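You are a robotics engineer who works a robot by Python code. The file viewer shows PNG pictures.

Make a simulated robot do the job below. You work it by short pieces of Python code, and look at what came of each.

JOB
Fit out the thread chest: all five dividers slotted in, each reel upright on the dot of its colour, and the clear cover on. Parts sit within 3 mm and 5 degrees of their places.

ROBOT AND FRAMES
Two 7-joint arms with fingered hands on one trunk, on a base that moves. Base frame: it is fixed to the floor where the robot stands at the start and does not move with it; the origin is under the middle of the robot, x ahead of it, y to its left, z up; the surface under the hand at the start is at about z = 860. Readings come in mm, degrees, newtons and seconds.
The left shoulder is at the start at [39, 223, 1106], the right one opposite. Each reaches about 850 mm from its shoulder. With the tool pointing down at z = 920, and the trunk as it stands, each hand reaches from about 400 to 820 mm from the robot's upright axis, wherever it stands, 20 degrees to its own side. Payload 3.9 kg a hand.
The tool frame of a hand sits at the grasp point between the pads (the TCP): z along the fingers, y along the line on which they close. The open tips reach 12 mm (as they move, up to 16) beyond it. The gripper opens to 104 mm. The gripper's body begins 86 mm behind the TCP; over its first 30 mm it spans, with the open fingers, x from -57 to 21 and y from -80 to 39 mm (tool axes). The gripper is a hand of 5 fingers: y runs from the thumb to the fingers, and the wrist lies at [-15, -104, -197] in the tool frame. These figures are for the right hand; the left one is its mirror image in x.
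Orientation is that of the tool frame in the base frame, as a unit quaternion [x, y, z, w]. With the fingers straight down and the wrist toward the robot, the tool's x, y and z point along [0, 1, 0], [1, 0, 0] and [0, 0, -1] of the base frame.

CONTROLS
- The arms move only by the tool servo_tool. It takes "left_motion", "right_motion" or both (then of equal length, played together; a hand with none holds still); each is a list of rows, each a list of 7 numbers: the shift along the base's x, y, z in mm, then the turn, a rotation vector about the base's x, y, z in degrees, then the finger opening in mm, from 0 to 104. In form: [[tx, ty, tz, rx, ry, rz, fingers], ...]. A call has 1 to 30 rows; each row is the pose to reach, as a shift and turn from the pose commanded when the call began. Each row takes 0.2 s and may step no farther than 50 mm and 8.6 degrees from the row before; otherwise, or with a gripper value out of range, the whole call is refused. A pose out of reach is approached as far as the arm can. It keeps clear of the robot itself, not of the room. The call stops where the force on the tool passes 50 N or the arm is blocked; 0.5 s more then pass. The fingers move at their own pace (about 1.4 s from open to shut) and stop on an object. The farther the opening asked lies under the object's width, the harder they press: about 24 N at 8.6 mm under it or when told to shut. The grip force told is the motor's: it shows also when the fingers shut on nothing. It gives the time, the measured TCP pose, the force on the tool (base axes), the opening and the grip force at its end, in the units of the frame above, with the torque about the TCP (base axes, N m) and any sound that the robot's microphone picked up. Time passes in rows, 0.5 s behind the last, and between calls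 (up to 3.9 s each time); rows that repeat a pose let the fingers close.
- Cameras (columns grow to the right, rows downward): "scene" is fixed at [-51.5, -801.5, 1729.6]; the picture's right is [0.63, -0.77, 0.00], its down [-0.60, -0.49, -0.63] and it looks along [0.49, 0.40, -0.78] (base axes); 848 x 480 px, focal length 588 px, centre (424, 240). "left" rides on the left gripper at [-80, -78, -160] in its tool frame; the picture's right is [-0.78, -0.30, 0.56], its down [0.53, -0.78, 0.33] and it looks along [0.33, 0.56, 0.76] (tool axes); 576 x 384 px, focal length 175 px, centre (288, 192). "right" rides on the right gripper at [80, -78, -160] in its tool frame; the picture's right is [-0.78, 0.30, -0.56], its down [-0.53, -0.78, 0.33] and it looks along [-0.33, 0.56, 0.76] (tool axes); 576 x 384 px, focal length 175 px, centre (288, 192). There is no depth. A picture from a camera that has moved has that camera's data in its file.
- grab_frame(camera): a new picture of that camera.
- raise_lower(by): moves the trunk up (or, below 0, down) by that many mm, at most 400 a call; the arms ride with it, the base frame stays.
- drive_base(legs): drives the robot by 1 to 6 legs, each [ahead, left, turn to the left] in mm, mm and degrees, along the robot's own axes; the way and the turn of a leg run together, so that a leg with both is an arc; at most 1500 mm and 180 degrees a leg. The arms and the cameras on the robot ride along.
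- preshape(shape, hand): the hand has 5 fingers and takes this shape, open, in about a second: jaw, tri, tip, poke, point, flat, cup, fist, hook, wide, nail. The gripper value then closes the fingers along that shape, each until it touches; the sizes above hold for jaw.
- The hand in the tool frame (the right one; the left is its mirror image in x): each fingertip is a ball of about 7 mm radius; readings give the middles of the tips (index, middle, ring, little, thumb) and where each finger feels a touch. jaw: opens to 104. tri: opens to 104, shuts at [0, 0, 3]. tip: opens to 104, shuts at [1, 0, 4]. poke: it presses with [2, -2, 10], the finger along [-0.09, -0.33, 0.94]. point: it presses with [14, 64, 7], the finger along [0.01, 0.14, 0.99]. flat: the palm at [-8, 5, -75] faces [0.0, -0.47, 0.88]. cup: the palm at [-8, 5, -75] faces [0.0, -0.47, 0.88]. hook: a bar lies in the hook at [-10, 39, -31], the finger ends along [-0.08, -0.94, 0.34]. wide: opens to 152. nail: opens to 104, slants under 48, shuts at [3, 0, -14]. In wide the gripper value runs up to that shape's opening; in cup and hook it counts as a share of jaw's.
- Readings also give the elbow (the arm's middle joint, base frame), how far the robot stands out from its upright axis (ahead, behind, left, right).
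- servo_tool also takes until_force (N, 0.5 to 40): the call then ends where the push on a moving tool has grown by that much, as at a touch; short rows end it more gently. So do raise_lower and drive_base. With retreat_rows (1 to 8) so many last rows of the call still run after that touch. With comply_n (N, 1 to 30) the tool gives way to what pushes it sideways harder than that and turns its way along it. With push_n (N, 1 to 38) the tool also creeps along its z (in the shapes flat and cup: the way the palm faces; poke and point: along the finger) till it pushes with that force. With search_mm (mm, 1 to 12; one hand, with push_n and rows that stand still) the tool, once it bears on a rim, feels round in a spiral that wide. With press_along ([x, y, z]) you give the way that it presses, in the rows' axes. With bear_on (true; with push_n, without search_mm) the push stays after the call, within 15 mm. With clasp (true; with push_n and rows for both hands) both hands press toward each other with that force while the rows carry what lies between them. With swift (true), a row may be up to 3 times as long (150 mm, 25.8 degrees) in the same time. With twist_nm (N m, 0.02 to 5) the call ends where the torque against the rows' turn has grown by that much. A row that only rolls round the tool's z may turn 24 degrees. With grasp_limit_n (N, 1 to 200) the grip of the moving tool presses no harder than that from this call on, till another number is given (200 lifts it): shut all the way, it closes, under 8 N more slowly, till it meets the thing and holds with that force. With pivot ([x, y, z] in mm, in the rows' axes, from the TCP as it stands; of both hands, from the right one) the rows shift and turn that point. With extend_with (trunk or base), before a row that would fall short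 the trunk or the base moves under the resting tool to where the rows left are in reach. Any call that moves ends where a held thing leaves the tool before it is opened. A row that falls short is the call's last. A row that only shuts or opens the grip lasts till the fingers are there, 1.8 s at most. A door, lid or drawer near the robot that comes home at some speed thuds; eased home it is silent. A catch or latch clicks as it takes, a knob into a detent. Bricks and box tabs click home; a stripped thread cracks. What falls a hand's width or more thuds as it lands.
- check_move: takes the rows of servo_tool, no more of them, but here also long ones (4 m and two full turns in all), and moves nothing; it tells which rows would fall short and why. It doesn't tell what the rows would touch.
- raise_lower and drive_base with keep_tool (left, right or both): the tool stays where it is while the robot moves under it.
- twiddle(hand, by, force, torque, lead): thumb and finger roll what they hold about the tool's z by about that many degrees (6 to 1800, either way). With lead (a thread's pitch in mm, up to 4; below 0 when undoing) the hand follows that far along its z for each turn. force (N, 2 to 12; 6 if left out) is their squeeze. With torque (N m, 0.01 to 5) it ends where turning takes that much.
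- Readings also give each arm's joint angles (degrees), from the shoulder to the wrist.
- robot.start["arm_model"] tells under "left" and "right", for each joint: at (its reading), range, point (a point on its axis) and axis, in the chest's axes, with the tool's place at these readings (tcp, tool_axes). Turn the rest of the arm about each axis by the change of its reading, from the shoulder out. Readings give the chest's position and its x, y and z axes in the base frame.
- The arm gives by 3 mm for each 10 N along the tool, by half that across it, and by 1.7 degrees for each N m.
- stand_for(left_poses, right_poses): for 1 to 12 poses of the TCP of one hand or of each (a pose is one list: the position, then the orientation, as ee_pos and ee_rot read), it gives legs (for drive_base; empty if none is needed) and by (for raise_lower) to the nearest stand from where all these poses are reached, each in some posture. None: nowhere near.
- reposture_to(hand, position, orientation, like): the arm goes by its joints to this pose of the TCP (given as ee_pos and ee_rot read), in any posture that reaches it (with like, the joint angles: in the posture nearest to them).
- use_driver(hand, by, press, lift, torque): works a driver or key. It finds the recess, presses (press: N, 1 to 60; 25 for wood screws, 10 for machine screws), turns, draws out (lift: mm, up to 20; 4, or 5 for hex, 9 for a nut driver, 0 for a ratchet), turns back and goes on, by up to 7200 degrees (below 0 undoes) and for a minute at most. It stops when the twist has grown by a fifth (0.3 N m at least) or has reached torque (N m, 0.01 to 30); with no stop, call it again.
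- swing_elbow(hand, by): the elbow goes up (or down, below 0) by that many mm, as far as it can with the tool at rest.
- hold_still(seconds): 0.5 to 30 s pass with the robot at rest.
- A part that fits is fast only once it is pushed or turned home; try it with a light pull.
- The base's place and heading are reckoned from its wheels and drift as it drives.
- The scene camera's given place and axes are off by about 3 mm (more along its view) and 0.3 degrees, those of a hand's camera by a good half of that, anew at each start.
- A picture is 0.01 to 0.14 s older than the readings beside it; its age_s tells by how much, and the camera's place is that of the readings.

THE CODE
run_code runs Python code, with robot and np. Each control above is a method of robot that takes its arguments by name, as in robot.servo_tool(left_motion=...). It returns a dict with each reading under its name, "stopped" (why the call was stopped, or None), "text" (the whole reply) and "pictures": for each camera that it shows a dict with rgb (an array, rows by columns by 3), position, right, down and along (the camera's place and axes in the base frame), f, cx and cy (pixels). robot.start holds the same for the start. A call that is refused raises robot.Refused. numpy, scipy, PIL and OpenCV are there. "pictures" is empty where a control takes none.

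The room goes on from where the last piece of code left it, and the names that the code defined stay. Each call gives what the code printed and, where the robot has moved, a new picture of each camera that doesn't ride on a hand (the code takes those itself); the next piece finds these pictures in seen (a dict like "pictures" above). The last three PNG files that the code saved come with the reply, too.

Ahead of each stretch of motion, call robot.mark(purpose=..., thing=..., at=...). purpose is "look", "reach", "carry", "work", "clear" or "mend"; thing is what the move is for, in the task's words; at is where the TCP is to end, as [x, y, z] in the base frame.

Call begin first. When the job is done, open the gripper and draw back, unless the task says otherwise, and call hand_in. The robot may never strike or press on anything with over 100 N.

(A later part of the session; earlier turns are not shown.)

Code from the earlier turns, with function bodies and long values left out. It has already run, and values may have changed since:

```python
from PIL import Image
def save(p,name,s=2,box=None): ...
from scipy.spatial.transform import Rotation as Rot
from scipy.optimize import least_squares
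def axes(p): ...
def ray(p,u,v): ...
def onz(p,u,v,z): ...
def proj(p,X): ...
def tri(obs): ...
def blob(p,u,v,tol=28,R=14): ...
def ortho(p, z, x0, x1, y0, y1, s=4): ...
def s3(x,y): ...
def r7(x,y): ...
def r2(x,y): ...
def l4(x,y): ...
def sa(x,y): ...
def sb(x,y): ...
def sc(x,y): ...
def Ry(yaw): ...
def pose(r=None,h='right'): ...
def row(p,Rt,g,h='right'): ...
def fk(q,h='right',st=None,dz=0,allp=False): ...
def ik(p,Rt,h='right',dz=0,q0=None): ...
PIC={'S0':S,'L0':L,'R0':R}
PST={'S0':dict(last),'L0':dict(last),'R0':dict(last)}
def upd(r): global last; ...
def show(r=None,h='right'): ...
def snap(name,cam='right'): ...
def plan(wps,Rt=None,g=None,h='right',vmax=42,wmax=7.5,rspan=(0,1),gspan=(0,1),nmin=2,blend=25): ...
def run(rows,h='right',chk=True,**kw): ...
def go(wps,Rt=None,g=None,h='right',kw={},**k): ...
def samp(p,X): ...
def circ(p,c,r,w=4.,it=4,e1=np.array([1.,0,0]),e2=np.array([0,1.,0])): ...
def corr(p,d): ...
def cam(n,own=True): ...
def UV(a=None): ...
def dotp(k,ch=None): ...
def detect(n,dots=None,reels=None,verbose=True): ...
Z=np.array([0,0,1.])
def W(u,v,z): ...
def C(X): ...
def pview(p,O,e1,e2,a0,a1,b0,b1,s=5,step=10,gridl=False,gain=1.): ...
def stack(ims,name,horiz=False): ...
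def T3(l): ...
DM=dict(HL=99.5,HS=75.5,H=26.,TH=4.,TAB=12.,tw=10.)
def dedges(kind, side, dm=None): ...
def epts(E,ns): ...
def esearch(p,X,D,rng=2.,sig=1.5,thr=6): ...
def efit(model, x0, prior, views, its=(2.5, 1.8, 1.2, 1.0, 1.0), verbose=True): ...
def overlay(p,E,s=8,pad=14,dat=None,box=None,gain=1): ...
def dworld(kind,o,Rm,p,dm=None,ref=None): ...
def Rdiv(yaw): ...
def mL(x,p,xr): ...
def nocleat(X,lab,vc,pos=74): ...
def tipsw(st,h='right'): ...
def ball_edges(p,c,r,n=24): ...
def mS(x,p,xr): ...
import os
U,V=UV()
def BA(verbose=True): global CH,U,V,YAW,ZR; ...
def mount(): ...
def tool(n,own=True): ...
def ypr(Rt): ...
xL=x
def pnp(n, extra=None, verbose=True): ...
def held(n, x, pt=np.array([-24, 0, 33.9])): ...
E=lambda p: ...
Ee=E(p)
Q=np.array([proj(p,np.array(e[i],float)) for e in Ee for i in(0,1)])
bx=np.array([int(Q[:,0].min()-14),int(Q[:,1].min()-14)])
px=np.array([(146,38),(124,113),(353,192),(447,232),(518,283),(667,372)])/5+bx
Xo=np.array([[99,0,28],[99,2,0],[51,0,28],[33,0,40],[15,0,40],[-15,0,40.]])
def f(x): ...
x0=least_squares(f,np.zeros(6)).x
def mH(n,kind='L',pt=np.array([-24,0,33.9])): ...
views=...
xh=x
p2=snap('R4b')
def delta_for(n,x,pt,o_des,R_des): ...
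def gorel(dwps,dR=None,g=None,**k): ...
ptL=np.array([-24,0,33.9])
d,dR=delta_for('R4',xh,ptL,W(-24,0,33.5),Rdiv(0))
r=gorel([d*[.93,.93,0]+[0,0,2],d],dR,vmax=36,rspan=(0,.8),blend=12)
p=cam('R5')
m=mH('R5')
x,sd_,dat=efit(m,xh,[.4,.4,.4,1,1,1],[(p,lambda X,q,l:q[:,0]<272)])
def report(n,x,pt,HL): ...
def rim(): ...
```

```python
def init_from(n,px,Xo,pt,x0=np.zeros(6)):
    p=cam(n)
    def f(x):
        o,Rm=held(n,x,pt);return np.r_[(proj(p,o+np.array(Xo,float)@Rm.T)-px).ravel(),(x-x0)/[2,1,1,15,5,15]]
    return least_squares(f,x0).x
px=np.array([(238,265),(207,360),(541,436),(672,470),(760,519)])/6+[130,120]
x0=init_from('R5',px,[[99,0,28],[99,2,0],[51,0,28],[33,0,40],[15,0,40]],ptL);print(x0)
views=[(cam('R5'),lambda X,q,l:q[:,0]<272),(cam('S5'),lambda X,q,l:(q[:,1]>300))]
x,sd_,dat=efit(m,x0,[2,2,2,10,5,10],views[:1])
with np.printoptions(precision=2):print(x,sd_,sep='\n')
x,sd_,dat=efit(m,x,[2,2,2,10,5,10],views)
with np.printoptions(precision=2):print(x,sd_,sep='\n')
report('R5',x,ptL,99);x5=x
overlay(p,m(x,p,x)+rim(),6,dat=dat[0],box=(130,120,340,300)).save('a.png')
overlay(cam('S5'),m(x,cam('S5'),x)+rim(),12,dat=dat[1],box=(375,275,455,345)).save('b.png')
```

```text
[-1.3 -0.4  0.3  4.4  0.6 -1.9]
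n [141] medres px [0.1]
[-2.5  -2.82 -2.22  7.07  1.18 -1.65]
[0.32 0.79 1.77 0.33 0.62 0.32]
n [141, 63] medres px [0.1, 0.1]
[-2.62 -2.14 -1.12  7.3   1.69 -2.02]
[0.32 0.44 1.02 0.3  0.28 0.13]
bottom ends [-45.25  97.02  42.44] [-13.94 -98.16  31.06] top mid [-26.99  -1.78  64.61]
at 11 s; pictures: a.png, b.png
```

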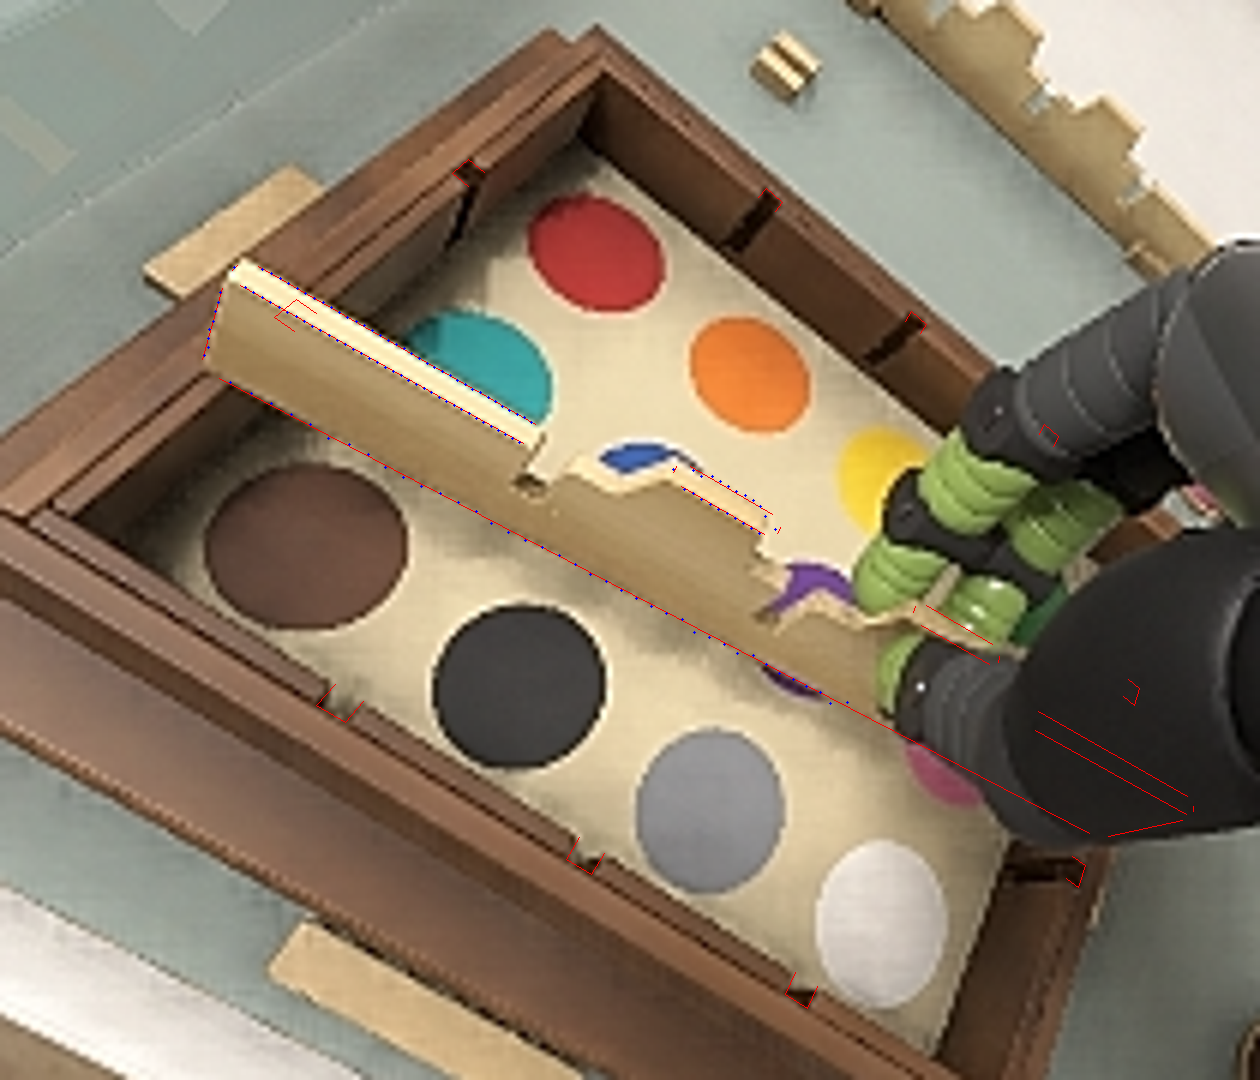

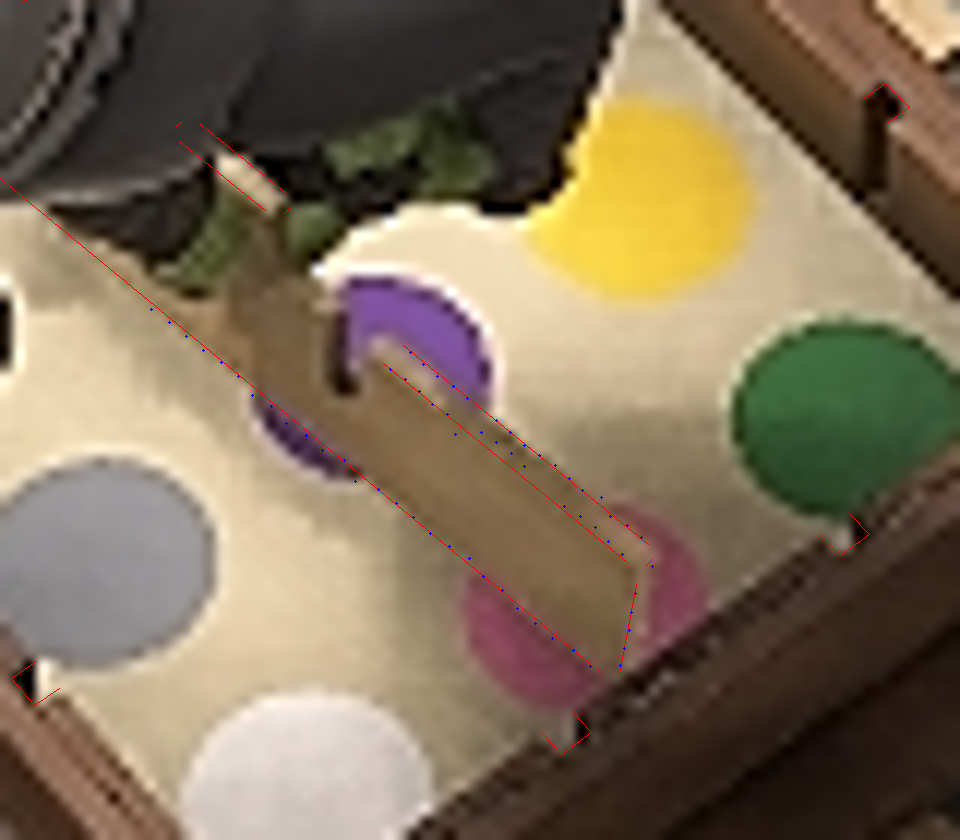

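```python
d,dR=delta_for('R5',x5,ptL,W(-24,0,33.5),Rdiv(0));print(d,np.degrees(dR.as_rotvec()))
r=gorel([d],dR,wmax=4.5)
print(r['right_fingertips'])
def look(n,xprev,pt=ptL,kind='L',pr=[.7,.7,.7,3,3,3],smask=lambda X,q,l:(q[:,1]>300),rmask=lambda X,q,l:q[:,0]<272,sbox=(375,275,455,345),new=True):
    sn='S'+n[1:]
    if new: snap(n);snap(sn,'scene')
    pnp(n);p=cam(n);m=mH(n,kind,pt)
    views=[(p,rmask)]+([(cam(sn),smask)] if smask else [])
    x,sd_,dat=efit(m,xprev,pr,views,its=(3,2.5,1.8,1.2,1,1))
    with np.printoptions(precision=2):print(x,sd_,sep='\n')
    report(n,x,pt,99 if kind=='L' else 75)
    overlay(p,m(x,p,x)+rim(),6,dat=dat[0],box=(130,120,340,300)).save('a.png')
    overlay(cam(sn),m(x,cam(sn),x)+rim(),int(960/(sbox[2]-sbox[0])),dat=dat[1] if smask else None,box=sbox).save('b.png')
    return x
x6=look('R6',x5)
```

```text
[-0.5  1.4 -1.6] [-3.9 -4.4 -9.2]
t=12.4 stop=None p=[ 323.5 -432.3  952.3] yaw=-13.66 tilt=(6.38,-3.13) F=[0.0, -0.3, -0.4] T=[-0.02, -0.04, 0.0] w=0.0 gf=23.7 q=[54.3, 122.9, -54.7, 141.4, 62.8, -43.3, 59.0]
   | right_touch: [[10.2, 1.9, 1.8], [-9.6, 1.6, 4.1], -, -, [-1.0, -1.8, 3.5]]
   | right joints allow a turn about the tool's z of: [10.0, -10.0]
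[[10.2, 6.0, 3.0], [-10.3, 5.8, 4.6], [-25.5, -4.3, -66.5], [-37.9, -5.0, -70.8], [-2.5, -7.2, 0.9]]
R6 ['dred', 'dorange', 'dyellow', 'dblack', 'dgrey', 'rwhite', 'rgreen', 'ryellow', 'rblack']
d [ 0.4   0.18 -0.95  0.01  0.   -0.02] rms 0.075 tool [-21.33 -22.52  66.89] [-1.78, 6.98, -1.73]
n [139, 62] medres px [0.1, 0.12]
[-1.54 -2.06 -0.01  7.05  0.92 -1.25]
[0.3  0.27 0.76 0.26 0.32 0.15]
bottom ends [-22.03  98.61  31.37] [-24.3  -99.37  33.65] top mid [-23.15  -0.06  60.51]
at 12 s; pictures: scene, a.png, b.png
```

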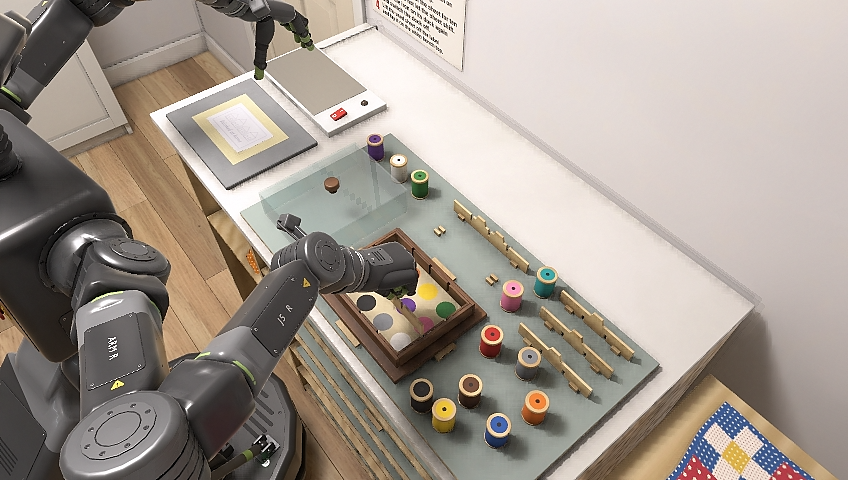

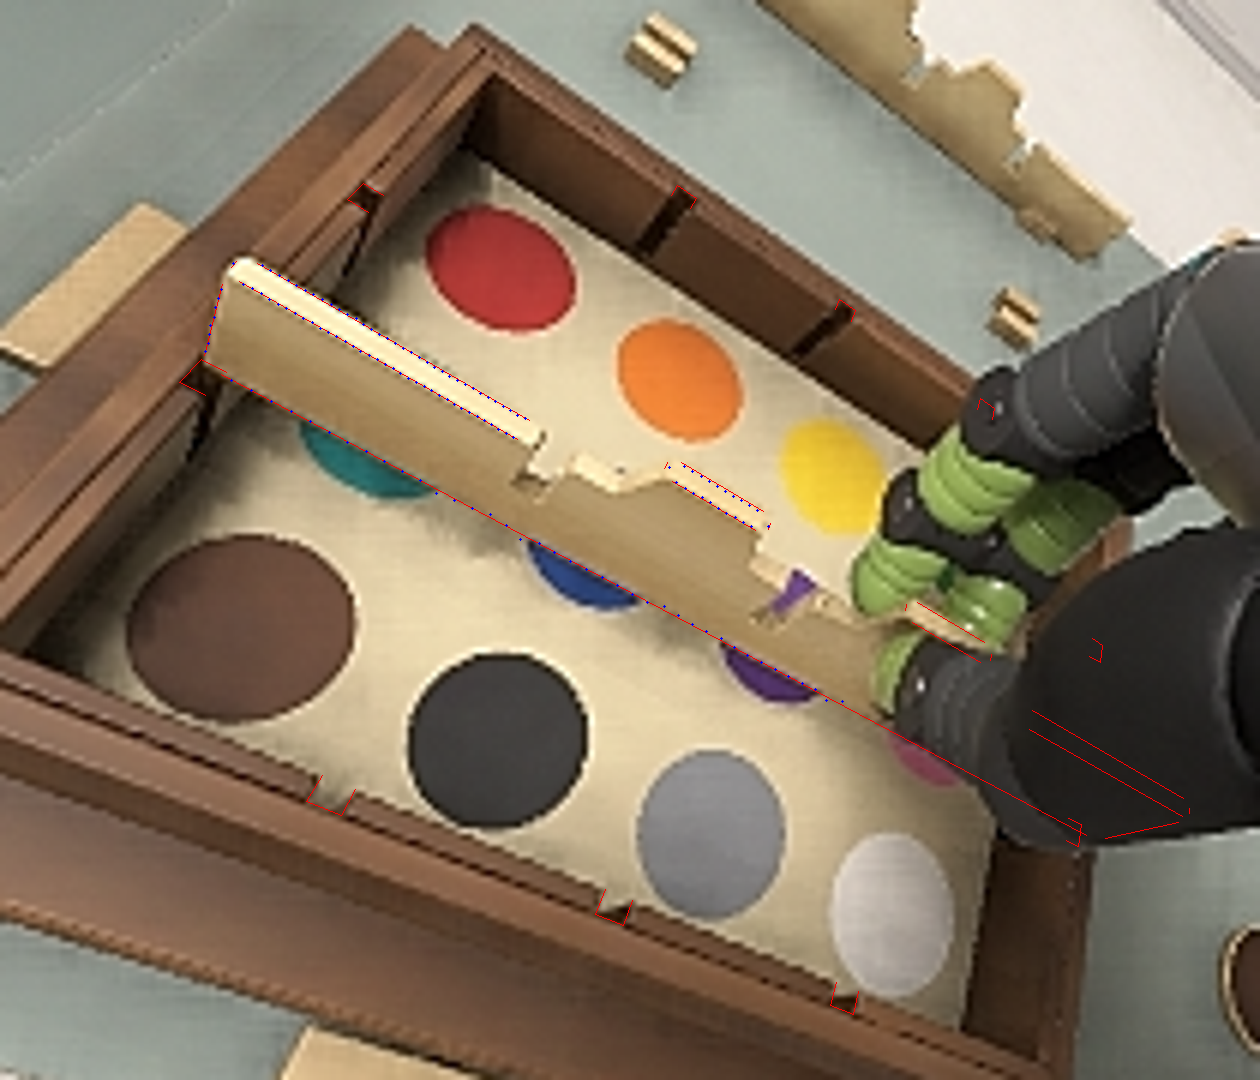

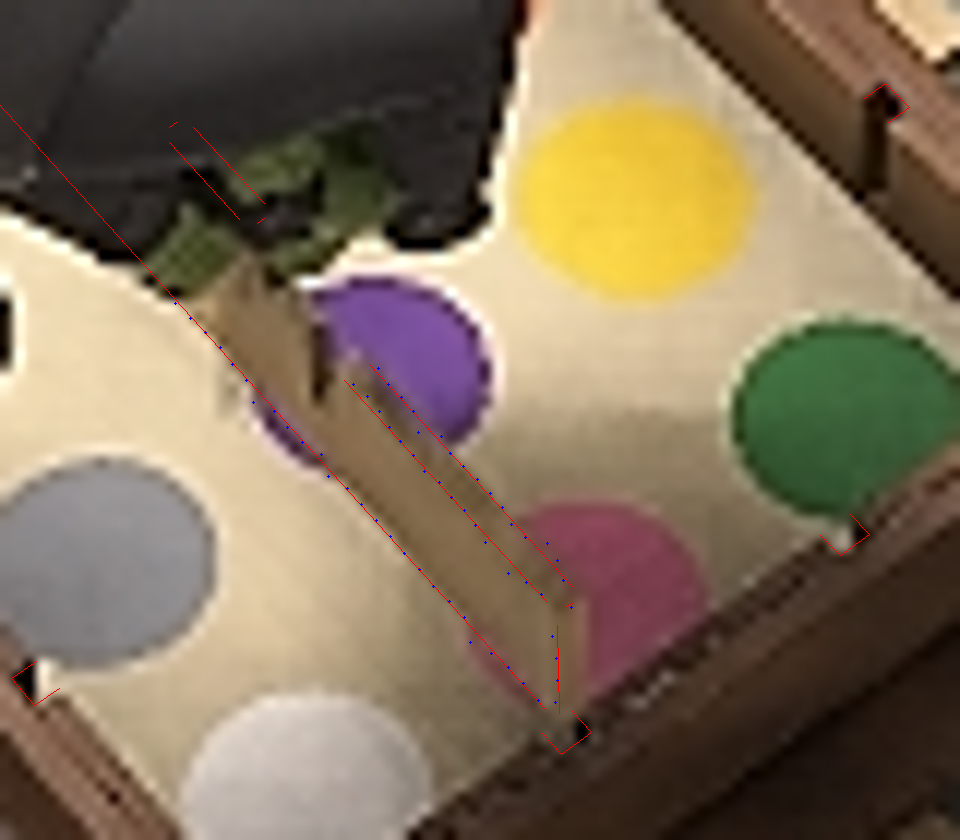

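```python
o,Rm=held('R6',x6,ptL)
stack([pview(cam('R2'),W(xL[0]-2,xL[1],xL[6]),-V,Z,-105,35,-6,48,10,step=4,gridl=True),
pview(cam('R6'),o+Rm[:,1]*2,-Rm[:,0],Rm[:,2],-105,35,-6,48,10,step=4,gridl=True)],'a.png')
```

```text
at 12 s; pictures: a.png
```

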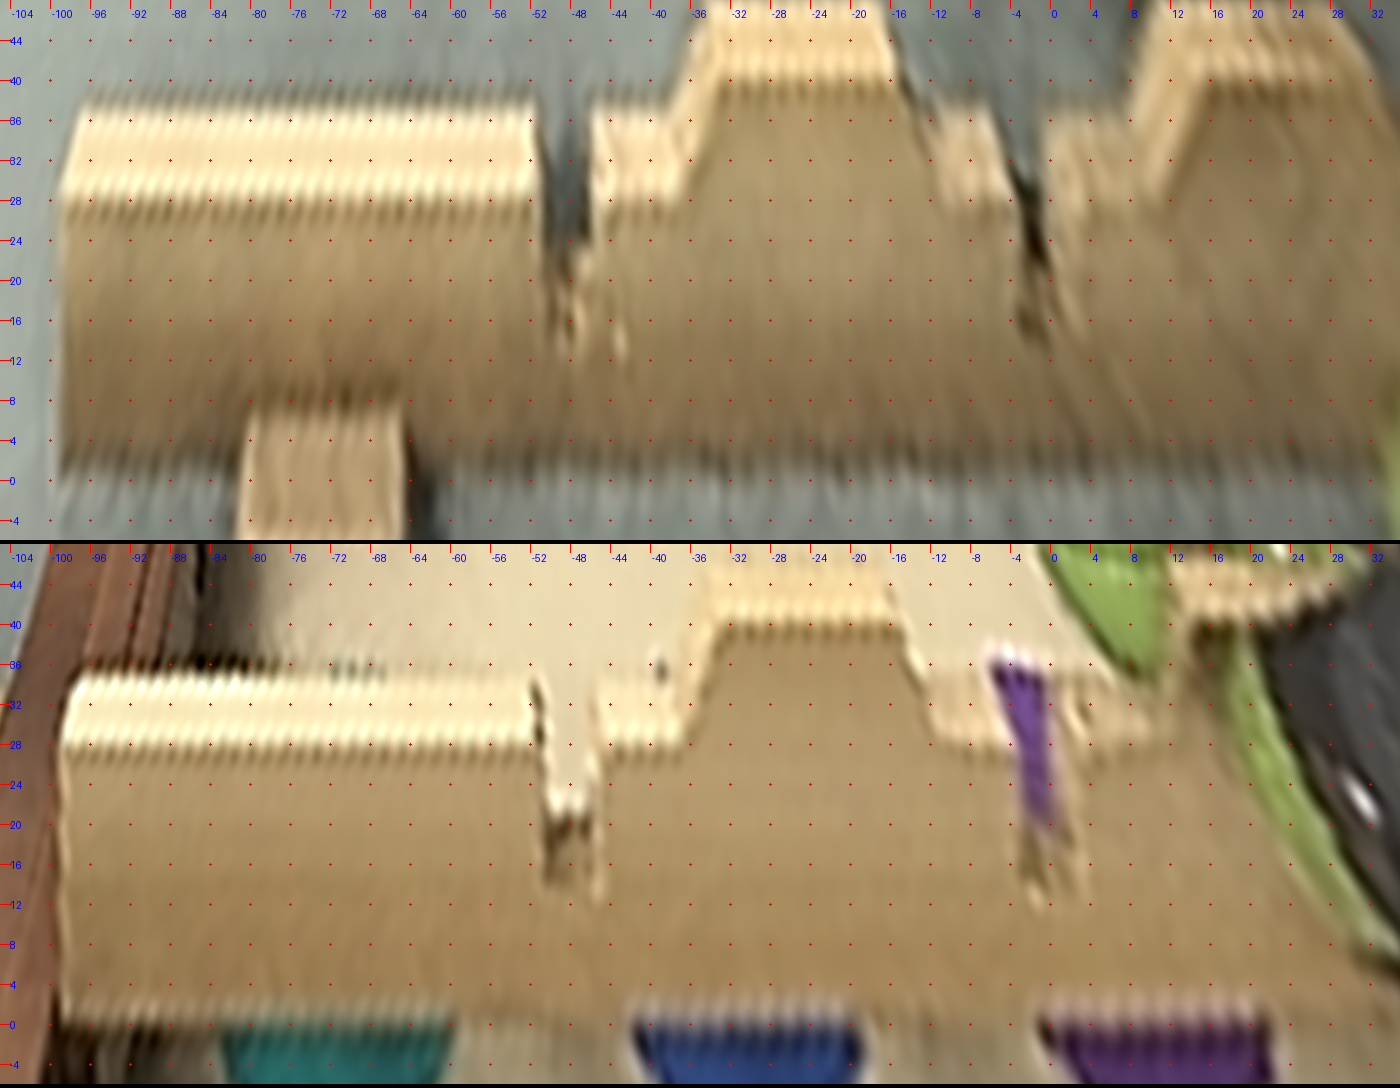

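```python
DM.update(tw=9.)
def dworld(kind,o,Rm,p,dm=None,ref=None):
    dm=dm or DM
    o2,R2=(o,Rm) if ref is None else ref
    c=(np.array(p['position'])-o2)@R2;side=1 if c[1]>0 else -1
    h=dm['H'];t=dm['TH']/2*side;T=h+dm['TAB'];w=dm['tw'];E=[]
    if kind=='L':
        HL=dm['HL'];tops=[(-HL+2,-53),(53,HL-2),(39,43.5),(-43.5,-39)];tabs=[-24,24];bots=[(-HL+3,HL-3)];slots=[(s,22,27) for s in(-48,0,48)]
    else:
        HL=dm['HS'];tops=[(-HL+2,-16),(16,HL-2)];tabs=[0];bots=[(-HL+3,-29),(-19,19),(29,HL-3)];slots=[(s,1,7) for s in(-24,24)]
    for a,b in tops:E+=[([a,t,h],[b,t,h],'tf',1),([a,-t,h],[b,-t,h],'tb',1)]
    for k in tabs:E+=[([k-w+2,t,T],[k+w-2,t,T],'tf',1),([k-w+2,-t,T],[k+w-2,-t,T],'tb',1)]
    for a,b in bots:E+=[([a,t,0],[b,t,0],'bot',.7)]
    for s in(-1,1):
        away=(c[0]-s*HL)*s<0
        E+=[([s*HL,t,3],[s*HL,t,h-3],'end',1) if away else ([s*HL,-t,3],[s*HL,-t,h-3],'end',.7),([s*HL,t*.5,h],[s*HL,-t*.5,h],'tend',1)]
        for k in tabs:
            E+=[([k+s*w,t*.5,T],[k+s*w,-t*.5,T],'tabend',.7)]
            if (c-[k+s*w,0,T])@[s*3,0,1]<0:E+=[([k+s*(w+.7),t,T-2],[k+s*(w+2.6),t,T-7.8],'slope',1)]
        for k,z0,z1 in slots:
            if (c[0]-(k+s*2.6))*s>0:
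                E+=[([k+s*2.6,t,z0],[k+s*2.6,t,z1],'slot',1)]
                if kind=='L':E+=[([k+s*2.6,t*.6,h],[k+s*2.6,-t*.6,h],'slot',1)]
    return [(o+Rm@np.array(a,float),o+Rm@np.array(b,float),l,w) for a,b,l,w in E]
def tag(n,hn):
    p=cam(n);p['hn']=hn;return p
def mJ(kind,pt): return lambda x,p,xr:dworld(kind,*held(p['hn'],x,pt),p,ref=held(p['hn'],xr,pt))
rm=lambda X,q,l:q[:,0]<274;sm=lambda X,q,l:(q[:,1]>300)&(l!='tf')
for vs in([('R5','R5',rm)],[('R6','R6',rm)],[('R5','R5',rm),('S5','R5',sm)],[('R6','R6',rm),('S6','R6',sm)],[('R5','R5',rm),('S5','R5',sm),('R6','R6',rm),('S6','R6',sm)]):
    views=[(tag(a,b),k) for a,b,k in vs]
    x,sd_,dat=efit(mJ('L',ptL),x6,[3,3,3,5,5,5],views,its=(1.8,1.2,1,1))
    with np.printoptions(precision=2):print([v[0] for v in vs],x,sd_)
    report('R6',x,ptL,99)
x6=x
overlay(views[2][0],mJ('L',ptL)(x,views[2][0],x)+rim(),9,dat=dat[2],box=(150,150,300,260)).save('a.png')
overlay(views[3][0],mJ('L',ptL)(x,views[3][0],x)+rim(),14,dat=dat[3],box=(380,290,440,345)).save('b.png')
```

```text
n [150] medres px [0.1]
['R5'] [-1.89 -2.34 -1.24  7.38  0.69 -1.42] [0.17 0.47 1.04 0.23 0.48 0.25]
bottom ends [-23.    98.16  32.07] [-24.74 -99.81  35.15] top mid [-23.69  -0.39  61.61]
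n [153] medres px [0.1]
['R6'] [-1.6  -1.8   1.03  7.12  1.32 -1.33] [0.2  0.49 1.12 0.23 0.58 0.29]
bottom ends [-21.9   98.74  31.21] [-23.82 -99.25  32.13] top mid [-22.82  -0.12  59.67]
n [152, 49] medres px [0.1, 0.14]
['R5', 'S5'] [-1.98 -1.35  0.91  7.59  1.51 -1.86] [0.12 0.26 0.61 0.21 0.29 0.14]
bottom ends [-22.92  98.46  31.76] [-22.98 -99.54  32.1 ] top mid [-22.68  -0.49  59.93]
n [153, 50] medres px [0.1, 0.1]
['R6', 'S6'] [-1.54 -1.71  0.85  7.16  1.18 -1.36] [0.13 0.17 0.46 0.19 0.23 0.1 ]
bottom ends [-21.9   98.73  31.09] [-23.76 -99.26  32.51] top mid [-22.77  -0.07  59.8 ]
n [152, 50, 152, 50] medres px [0.12, 0.14, 0.1, 0.11]
['R5', 'S5', 'R6', 'S6'] [-1.68 -1.74  0.24  7.36  0.99 -1.47] [0.09 0.14 0.34 0.15 0.17 0.08]
bottom ends [-22.36  98.49  31.3 ] [-23.85 -99.49  33.36] top mid [-22.94  -0.21  60.33]
at 12 s; pictures: a.png, b.png
```

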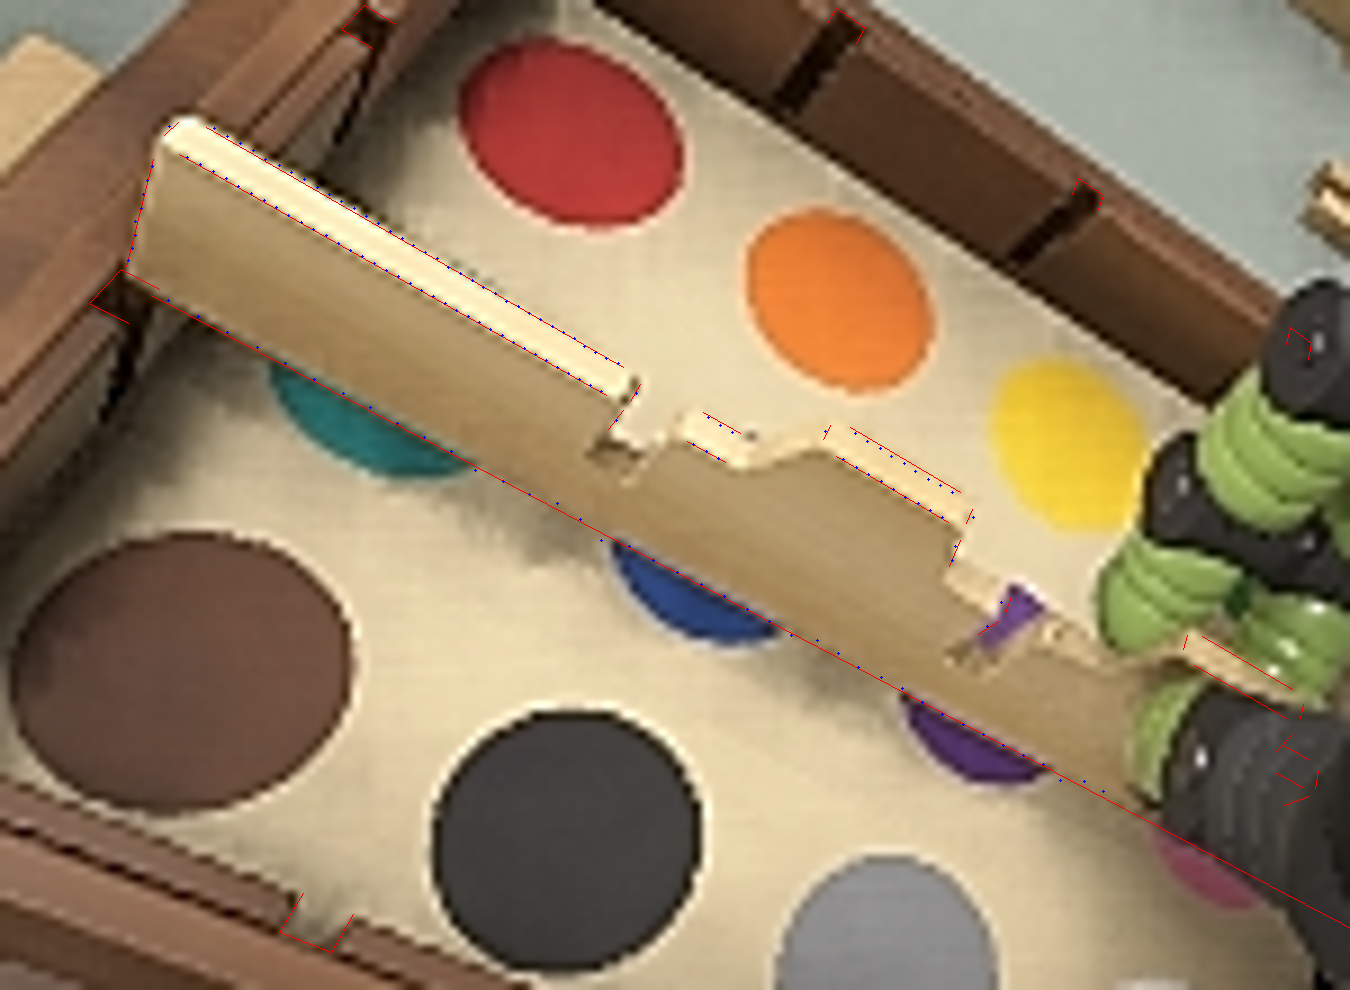

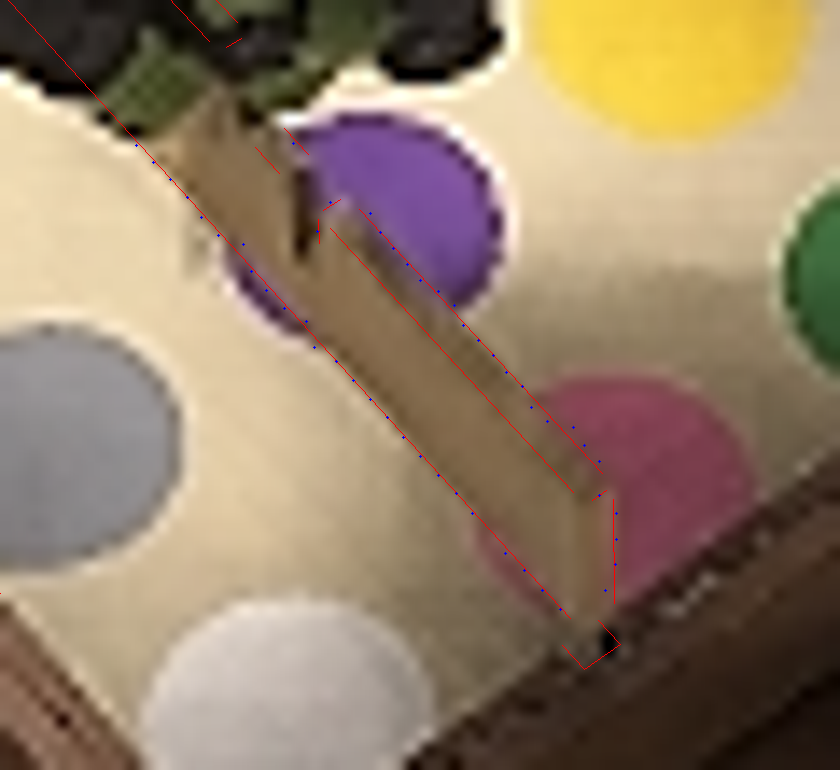

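```python
def fixdelta(n,x,pt,o_des,R_des): return delta_for(n,x,pt,o_des,R_des)
d,dR=delta_for('R6',x6,ptL,W(-24.1,0,30.2),Rdiv(0)@Rot.from_euler('y',.3,degrees=True).as_matrix());print(d,np.degrees(dR.as_rotvec()))
r=gorel([d],dR)
HIST=[('R5','R5',rm),('S5','R5',sm),('R6','R6',rm),('S6','R6',sm)]
def look(n,xprev,hist,pt=ptL,kind='L',pr=[1,1,1,3,3,3],smask=sm,rmask=rm,sbox=(380,290,440,345),rbox=(150,150,300,260),new=True):
    sn='S'+n[1:];HL=99 if kind=='L' else 75
    if new: snap(n);snap(sn,'scene')
    pnp(n);m=mJ(kind,pt)
    vs=[(n,n,rmask)]+([(sn,n,smask)] if smask else [])
    views=[(tag(a,b),k) for a,b,k in vs]
    x,sd_,dat=efit(m,xprev,pr,views,its=(2.5,1.8,1.2,1,1))
    with np.printoptions(precision=2):print('own',x,sd_)
    report(n,x,pt,HL)
    overlay(views[0][0],m(x,views[0][0],x)+rim(),int(1300/(rbox[2]-rbox[0])),dat=dat[0],box=rbox).save('a.png')
    ps=tag(sn,n);overlay(ps,m(x,ps,x)+rim(),int(840/(sbox[2]-sbox[0])),dat=dat[1] if smask else None,box=sbox).save('b.png')
    xj=x
    if hist:
        xj,sd_,dat=efit(m,xprev,pr,[(tag(a,b),k) for a,b,k in hist+vs],its=(1.5,1,1))
        with np.printoptions(precision=2):print('joint',xj,sd_)
        report(n,xj,pt,HL)
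    hist+=vs
    return x,xj
x7,xj=look('R7',x6,HIST)
```

```text
[-0.9  0.5 -2.2] [ 0.2 -0.4  0.4]
t=13.2 stop=None p=[ 324.1 -431.6  948.4] yaw=-13.18 tilt=(7.13,-3.11) F=[-0.3, 0.0, 0.2] T=[0.03, 0.03, 0.04] w=0.0 gf=24.1 q=[54.8, 123.0, -56.4, 141.8, 60.8, -41.9, 59.7]
   | right_touch: [[9.1, 2.2, 2.8], [-10.7, 1.5, 3.5], -, -, [-0.5, -1.8, 3.0]]
   | right joints allow a turn about the tool's z of: [10.0, -10.0]
R7 ['dred', 'dorange', 'dyellow', 'dblack', 'dgrey', 'rwhite', 'rgreen', 'rblack']
d [-0.6  -0.52 -0.93 -0.03 -0.09  0.02] rms 0.031 tool [-21.85 -22.17  63.66] [-1.3, 7.65, -1.54]
n [150, 50] medres px [0.1, 0.09]
own [-1.54 -1.67  0.75  7.01  1.43 -0.15] [0.16 0.17 0.5  0.2  0.27 0.11]
bottom ends [-20.4   99.31  28.96] [-24.65 -98.64  28.74] top mid [-22.86   0.31  56.85]
n [150, 51, 150, 50, 124, 51] medres px [0.14, 0.2, 0.1, 0.1, 0.3, 0.35]
joint [-1.52 -2.   -0.29  7.37  0.68 -1.29] [0.11 0.15 0.36 0.14 0.17 0.08]
bottom ends [-23.4   98.9   28.18] [-23.92 -99.08  30.82] top mid [-23.81   0.28  57.49]
at 13 s; pictures: scene, a.png, b.png
```

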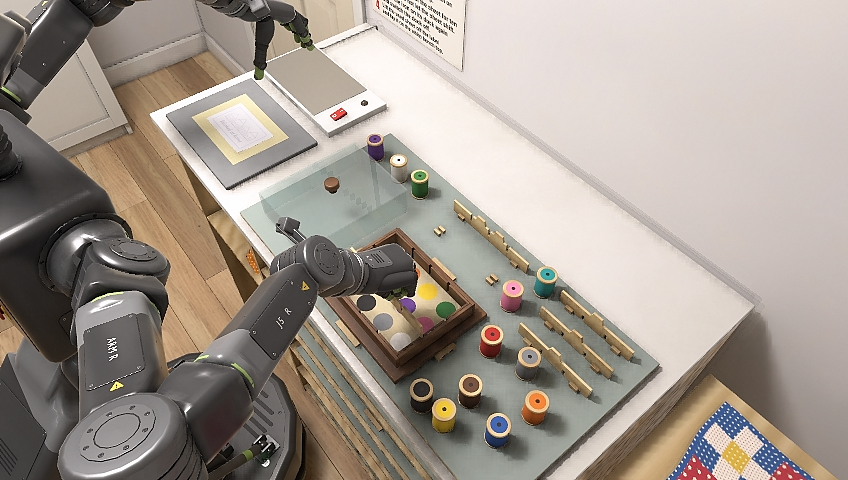

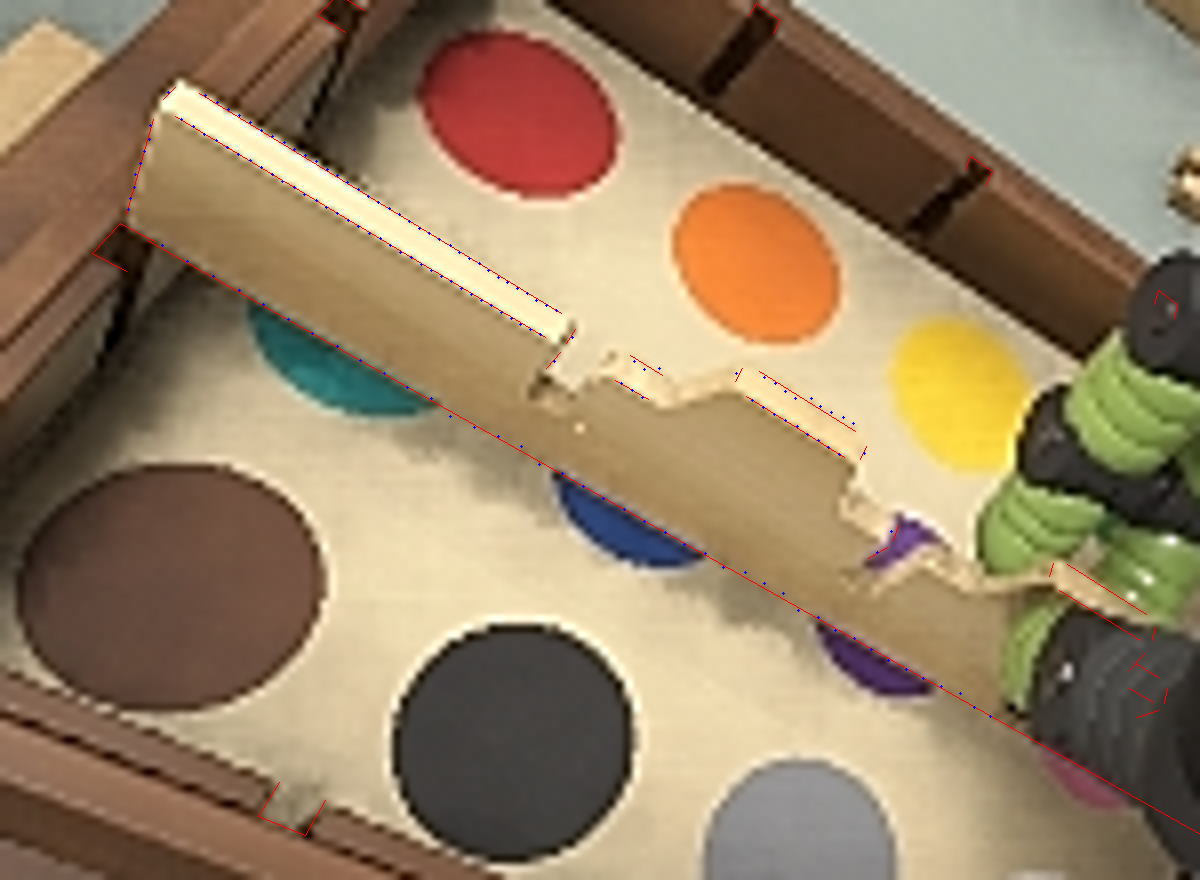

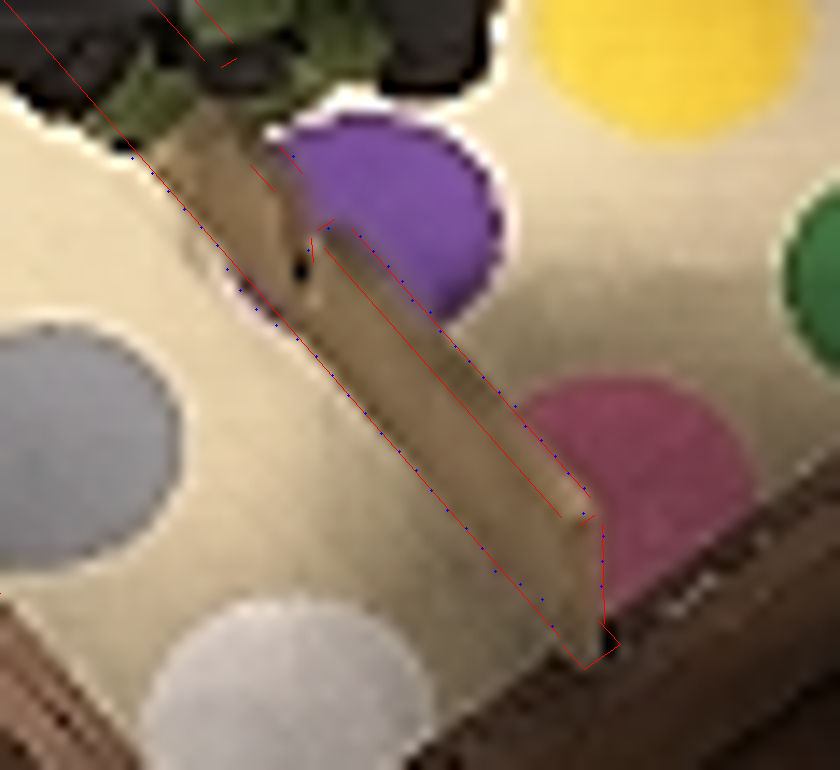

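```python
for n in['R3','R4','R5','R6','R7']:print(n,PST[n]['right_fingertips'],PST[n].get('right_touch'))
def chest_edges(x,p,xr):
    zr,zo,hi,ho,du,dv=x;E=[]
    c=C(p['position'])
    def add(a,b,l):E.append((W(a[0]+du,a[1]+dv,a[2]),W(b[0]+du,b[1]+dv,b[2]),l,1))
    for s in(-1,1):
        for a,b in[(-70,-29),(-19,19),(29,70)]:add((a,s*(96+hi),zr),(b,s*(96+hi),zr),'in')
        for a,b in[(-94,-53),(-43,-5),(5,43),(53,94)]:add((s*(72+hi),a,zr),(s*(72+hi),b,zr),'in')
        add((-78,s*(106+ho),zo),(78,s*(106+ho),zo),'out');add((s*(82+ho),-100,zo),(s*(82+ho),100,zo),'out')
    return E
views=[(cam('S0'),lambda X,q,l:q[:,0]>346),(cam('R1'),lambda X,q,l:q[:,0]<265),(cam('R0'),lambda X,q,l:q[:,0]<255),(cam('R2'),lambda X,q,l:q[:,0]<330),(cam('R4'),lambda X,q,l:q[:,0]<330),(cam('R6'),lambda X,q,l:q[:,0]<270),(cam('R7'),lambda X,q,l:q[:,0]<270)]
x,sd_,dat=efit(chest_edges,[27.4,27.4,0,0,0,0],[2,2,1,1,.5,.5],views,its=(1.5,1.2,1,1))
with np.printoptions(precision=2):print(x,sd_)
overlay(views[-1][0],chest_edges(x,views[-1][0],x)+rim(),12,dat=dat[-1],box=(125,130,235,230),gain=1.5).save('a.png')
```

```text
R3 [[7.2, 5.8, 2.8], [-7.3, 4.9, 4.6], [-25.3, -6.9, -58.8], [-35.8, -8.2, -64.1], [-0.4, -6.7, 2.1]] [[6.9, 2.3, 4.1], [-6.4, 2.2, 3.9], None, None, [0.7, -1.9, 2.4]]
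R4 [[3.1, 6.3, 3.3], [-8.8, 4.9, 4.3], [-25.0, -5.1, -66.2], [-37.9, -5.0, -70.8], [-0.4, -6.7, 2.1]] [[4.9, 1.7, 3.1], [-7.6, 0.2, 4.4], None, None, [-1.1, -1.4, 2.7]]
R5 [[10.2, 6.0, 3.0], [-10.3, 5.8, 4.6], [-25.5, -4.3, -66.5], [-37.9, -5.0, -70.8], [-2.5, -7.2, 0.9]] [[9.3, 1.9, 2.4], [-9.9, 1.9, 4.1], None, None, [-2.4, -2.1, 3.1]]
R6 [[10.2, 6.0, 3.0], [-10.3, 5.8, 4.6], [-25.5, -4.3, -66.5], [-37.9, -5.0, -70.8], [-2.5, -7.2, 0.9]] [[10.2, 1.9, 1.8], [-9.6, 1.6, 4.1], None, None, [-1.0, -1.8, 3.5]]
R7 [[9.3, 5.7, 2.6], [-9.9, 6.0, 4.4], [-25.5, -4.3, -66.5], [-37.9, -5.0, -70.8], [-2.1, -7.1, 1.3]] [[9.1, 2.2, 2.8], [-10.7, 1.5, 3.5], None, None, [-0.5, -1.8, 3.0]]
n [365, 329, 195, 303, 342, 317, 309] medres px [0.1, 0.1, 0.1, 0.2, 0.2, 0.1, 0.1]
[27.37 27.23  0.13 -0.38 -0.02  0.38] [0.04 0.06 0.01 0.02 0.01 0.02]
at 13 s; pictures: a.png
```

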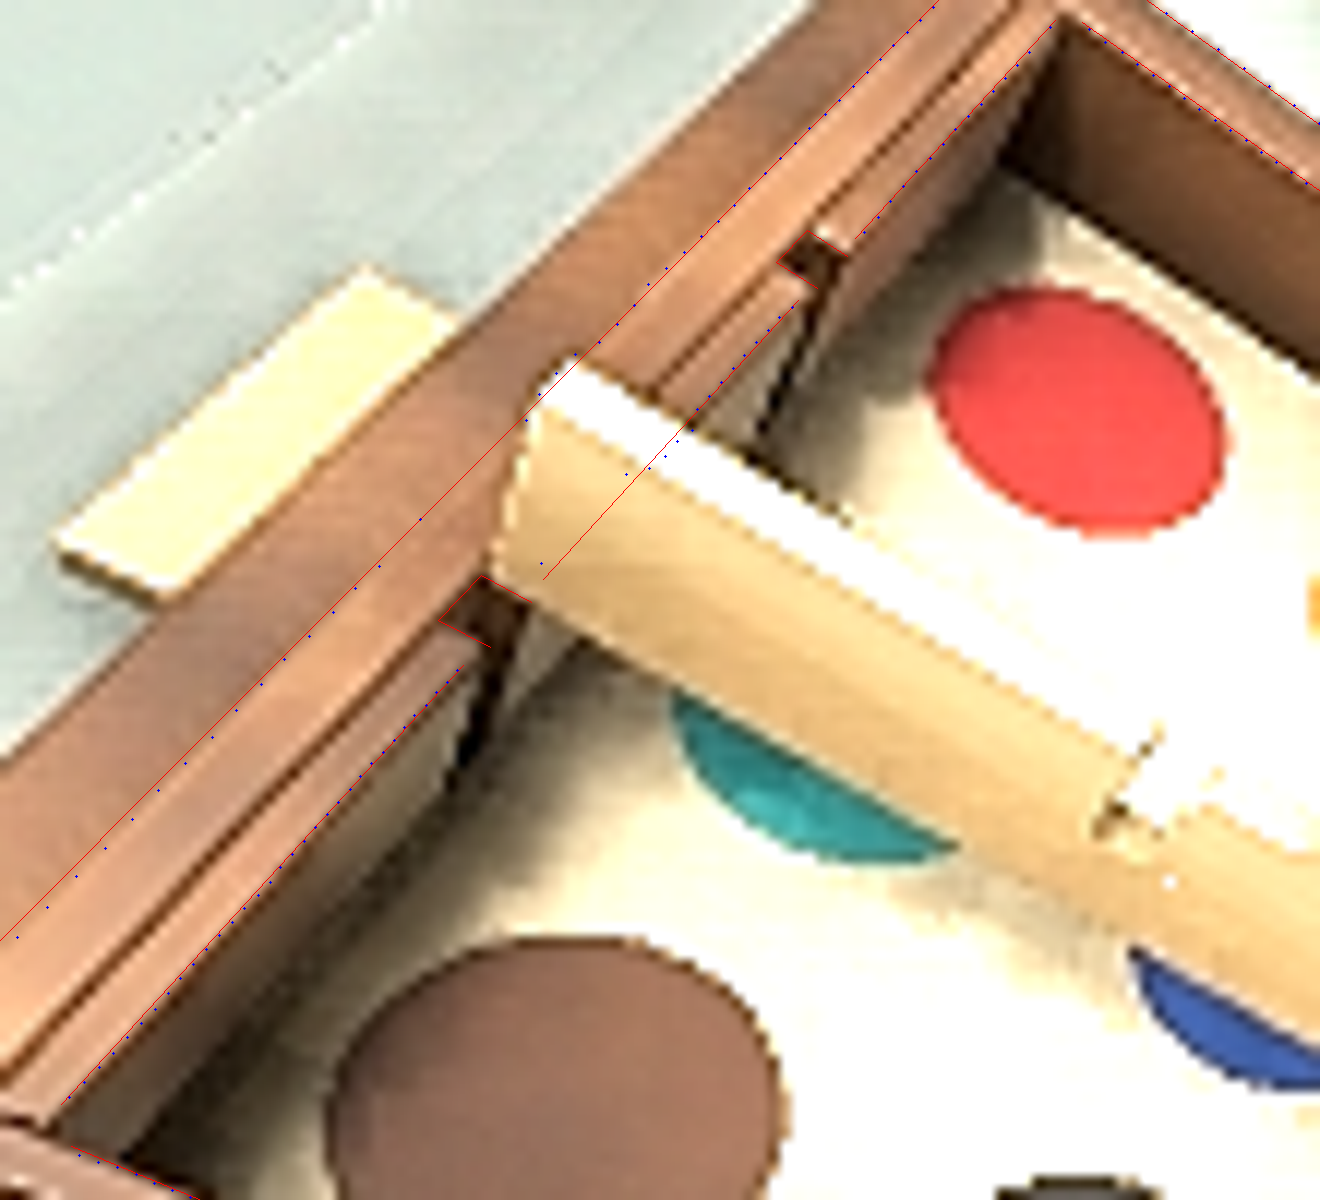

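```python
def by_ends(A,B,roll=0):
    # wanted bottom ends (chest coordinates) -> origin, axes
    A=W(*A);B=W(*B);ex=(A-B)/np.linalg.norm(A-B);ey=np.cross(Z,ex);ey/=np.linalg.norm(ey)
    return (A+B)/2,np.c_[ex,ey,np.cross(ex,ey)]@Rot.from_euler('x',roll,degrees=True).as_matrix()
def rrow(n,x,pt,A,B,g=0,roll=0):
    d,dR=delta_for(n,x,pt,*by_ends(A,B,roll));return [*d,*np.degrees(dR.as_rotvec()),g]
rows=[rrow('R7',x7,ptL,(-23,99.1,29.3),(-24.2,-98.9,30.8)),rrow('R7',x7,ptL,(-24,99.1,29.),(-24,-98.9,32.)),rrow('R7',x7,ptL,(-24.1,99.1,27.6),(-24,-98.9,31.)),rrow('R7',x7,ptL,(-24.2,99.1,26.2),(-24,-98.9,30.)),rrow('R7',x7,ptL,(-24.2,99.1,25),(-24,-98.9,29.3))]
print(np.array(rows))
r=run(rows);print(r['right_fingertips'])
x8,_=look('R8',x7,[])
```

```text
[[-0.3  0.1  1.4 -0.3  0.8  0.9  0. ]
 [-0.5  0.5  2.  -0.8  0.9  1.2  0. ]
 [-0.5  0.5  0.8 -0.9  0.9  1.3  0. ]
 [-0.5  0.6 -0.3 -1.   0.9  1.3  0. ]
 [-0.5  0.7 -1.2 -1.1  1.   1.3  0. ]]
t=14.7 stop=None p=[ 324.2 -432.   947.6] yaw=-11.73 tilt=(6.03,-3.80) F=[0.5, -0.7, 0.0] T=[0.04, -0.02, 0.0] w=0.0 gf=24.8 q=[53.6, 122.8, -54.9, 141.4, 62.5, -42.4, 57.4]
   | right_touch: [[7.8, 1.8, 2.9], [-8.8, 2.0, 2.7], -, -, [-1.2, -1.9, 3.5]]
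   | right joints allow a turn about the tool's z of: [10.0, -10.0]
[[6.8, 6.9, 3.9], [-9.2, 4.8, 3.9], [-25.5, -4.3, -66.5], [-37.9, -5.0, -70.8], [0.2, -6.7, 1.5]]
R8 ['dred', 'dorange', 'dyellow', 'dblack', 'dgrey', 'rwhite', 'rgreen', 'ryellow', 'rblack']
d [ 0.46 -0.45 -0.1  -0.01 -0.01  0.  ] rms 0.068 tool [-21.98 -21.99  62.76] [0.07, 6.77, -2.45]
n [114, 43] medres px [0.31, 0.3]
own [-1.77 -1.28  0.71  9.26  2.26 -0.28] [0.16 0.23 0.51 0.33 0.38 0.17]
bottom ends [-24.94  99.09  27.7 ] [-24.45 -98.91  28.37] top mid [-23.48   0.19  56.  ]
at 15 s; pictures: scene, a.png, b.png
```

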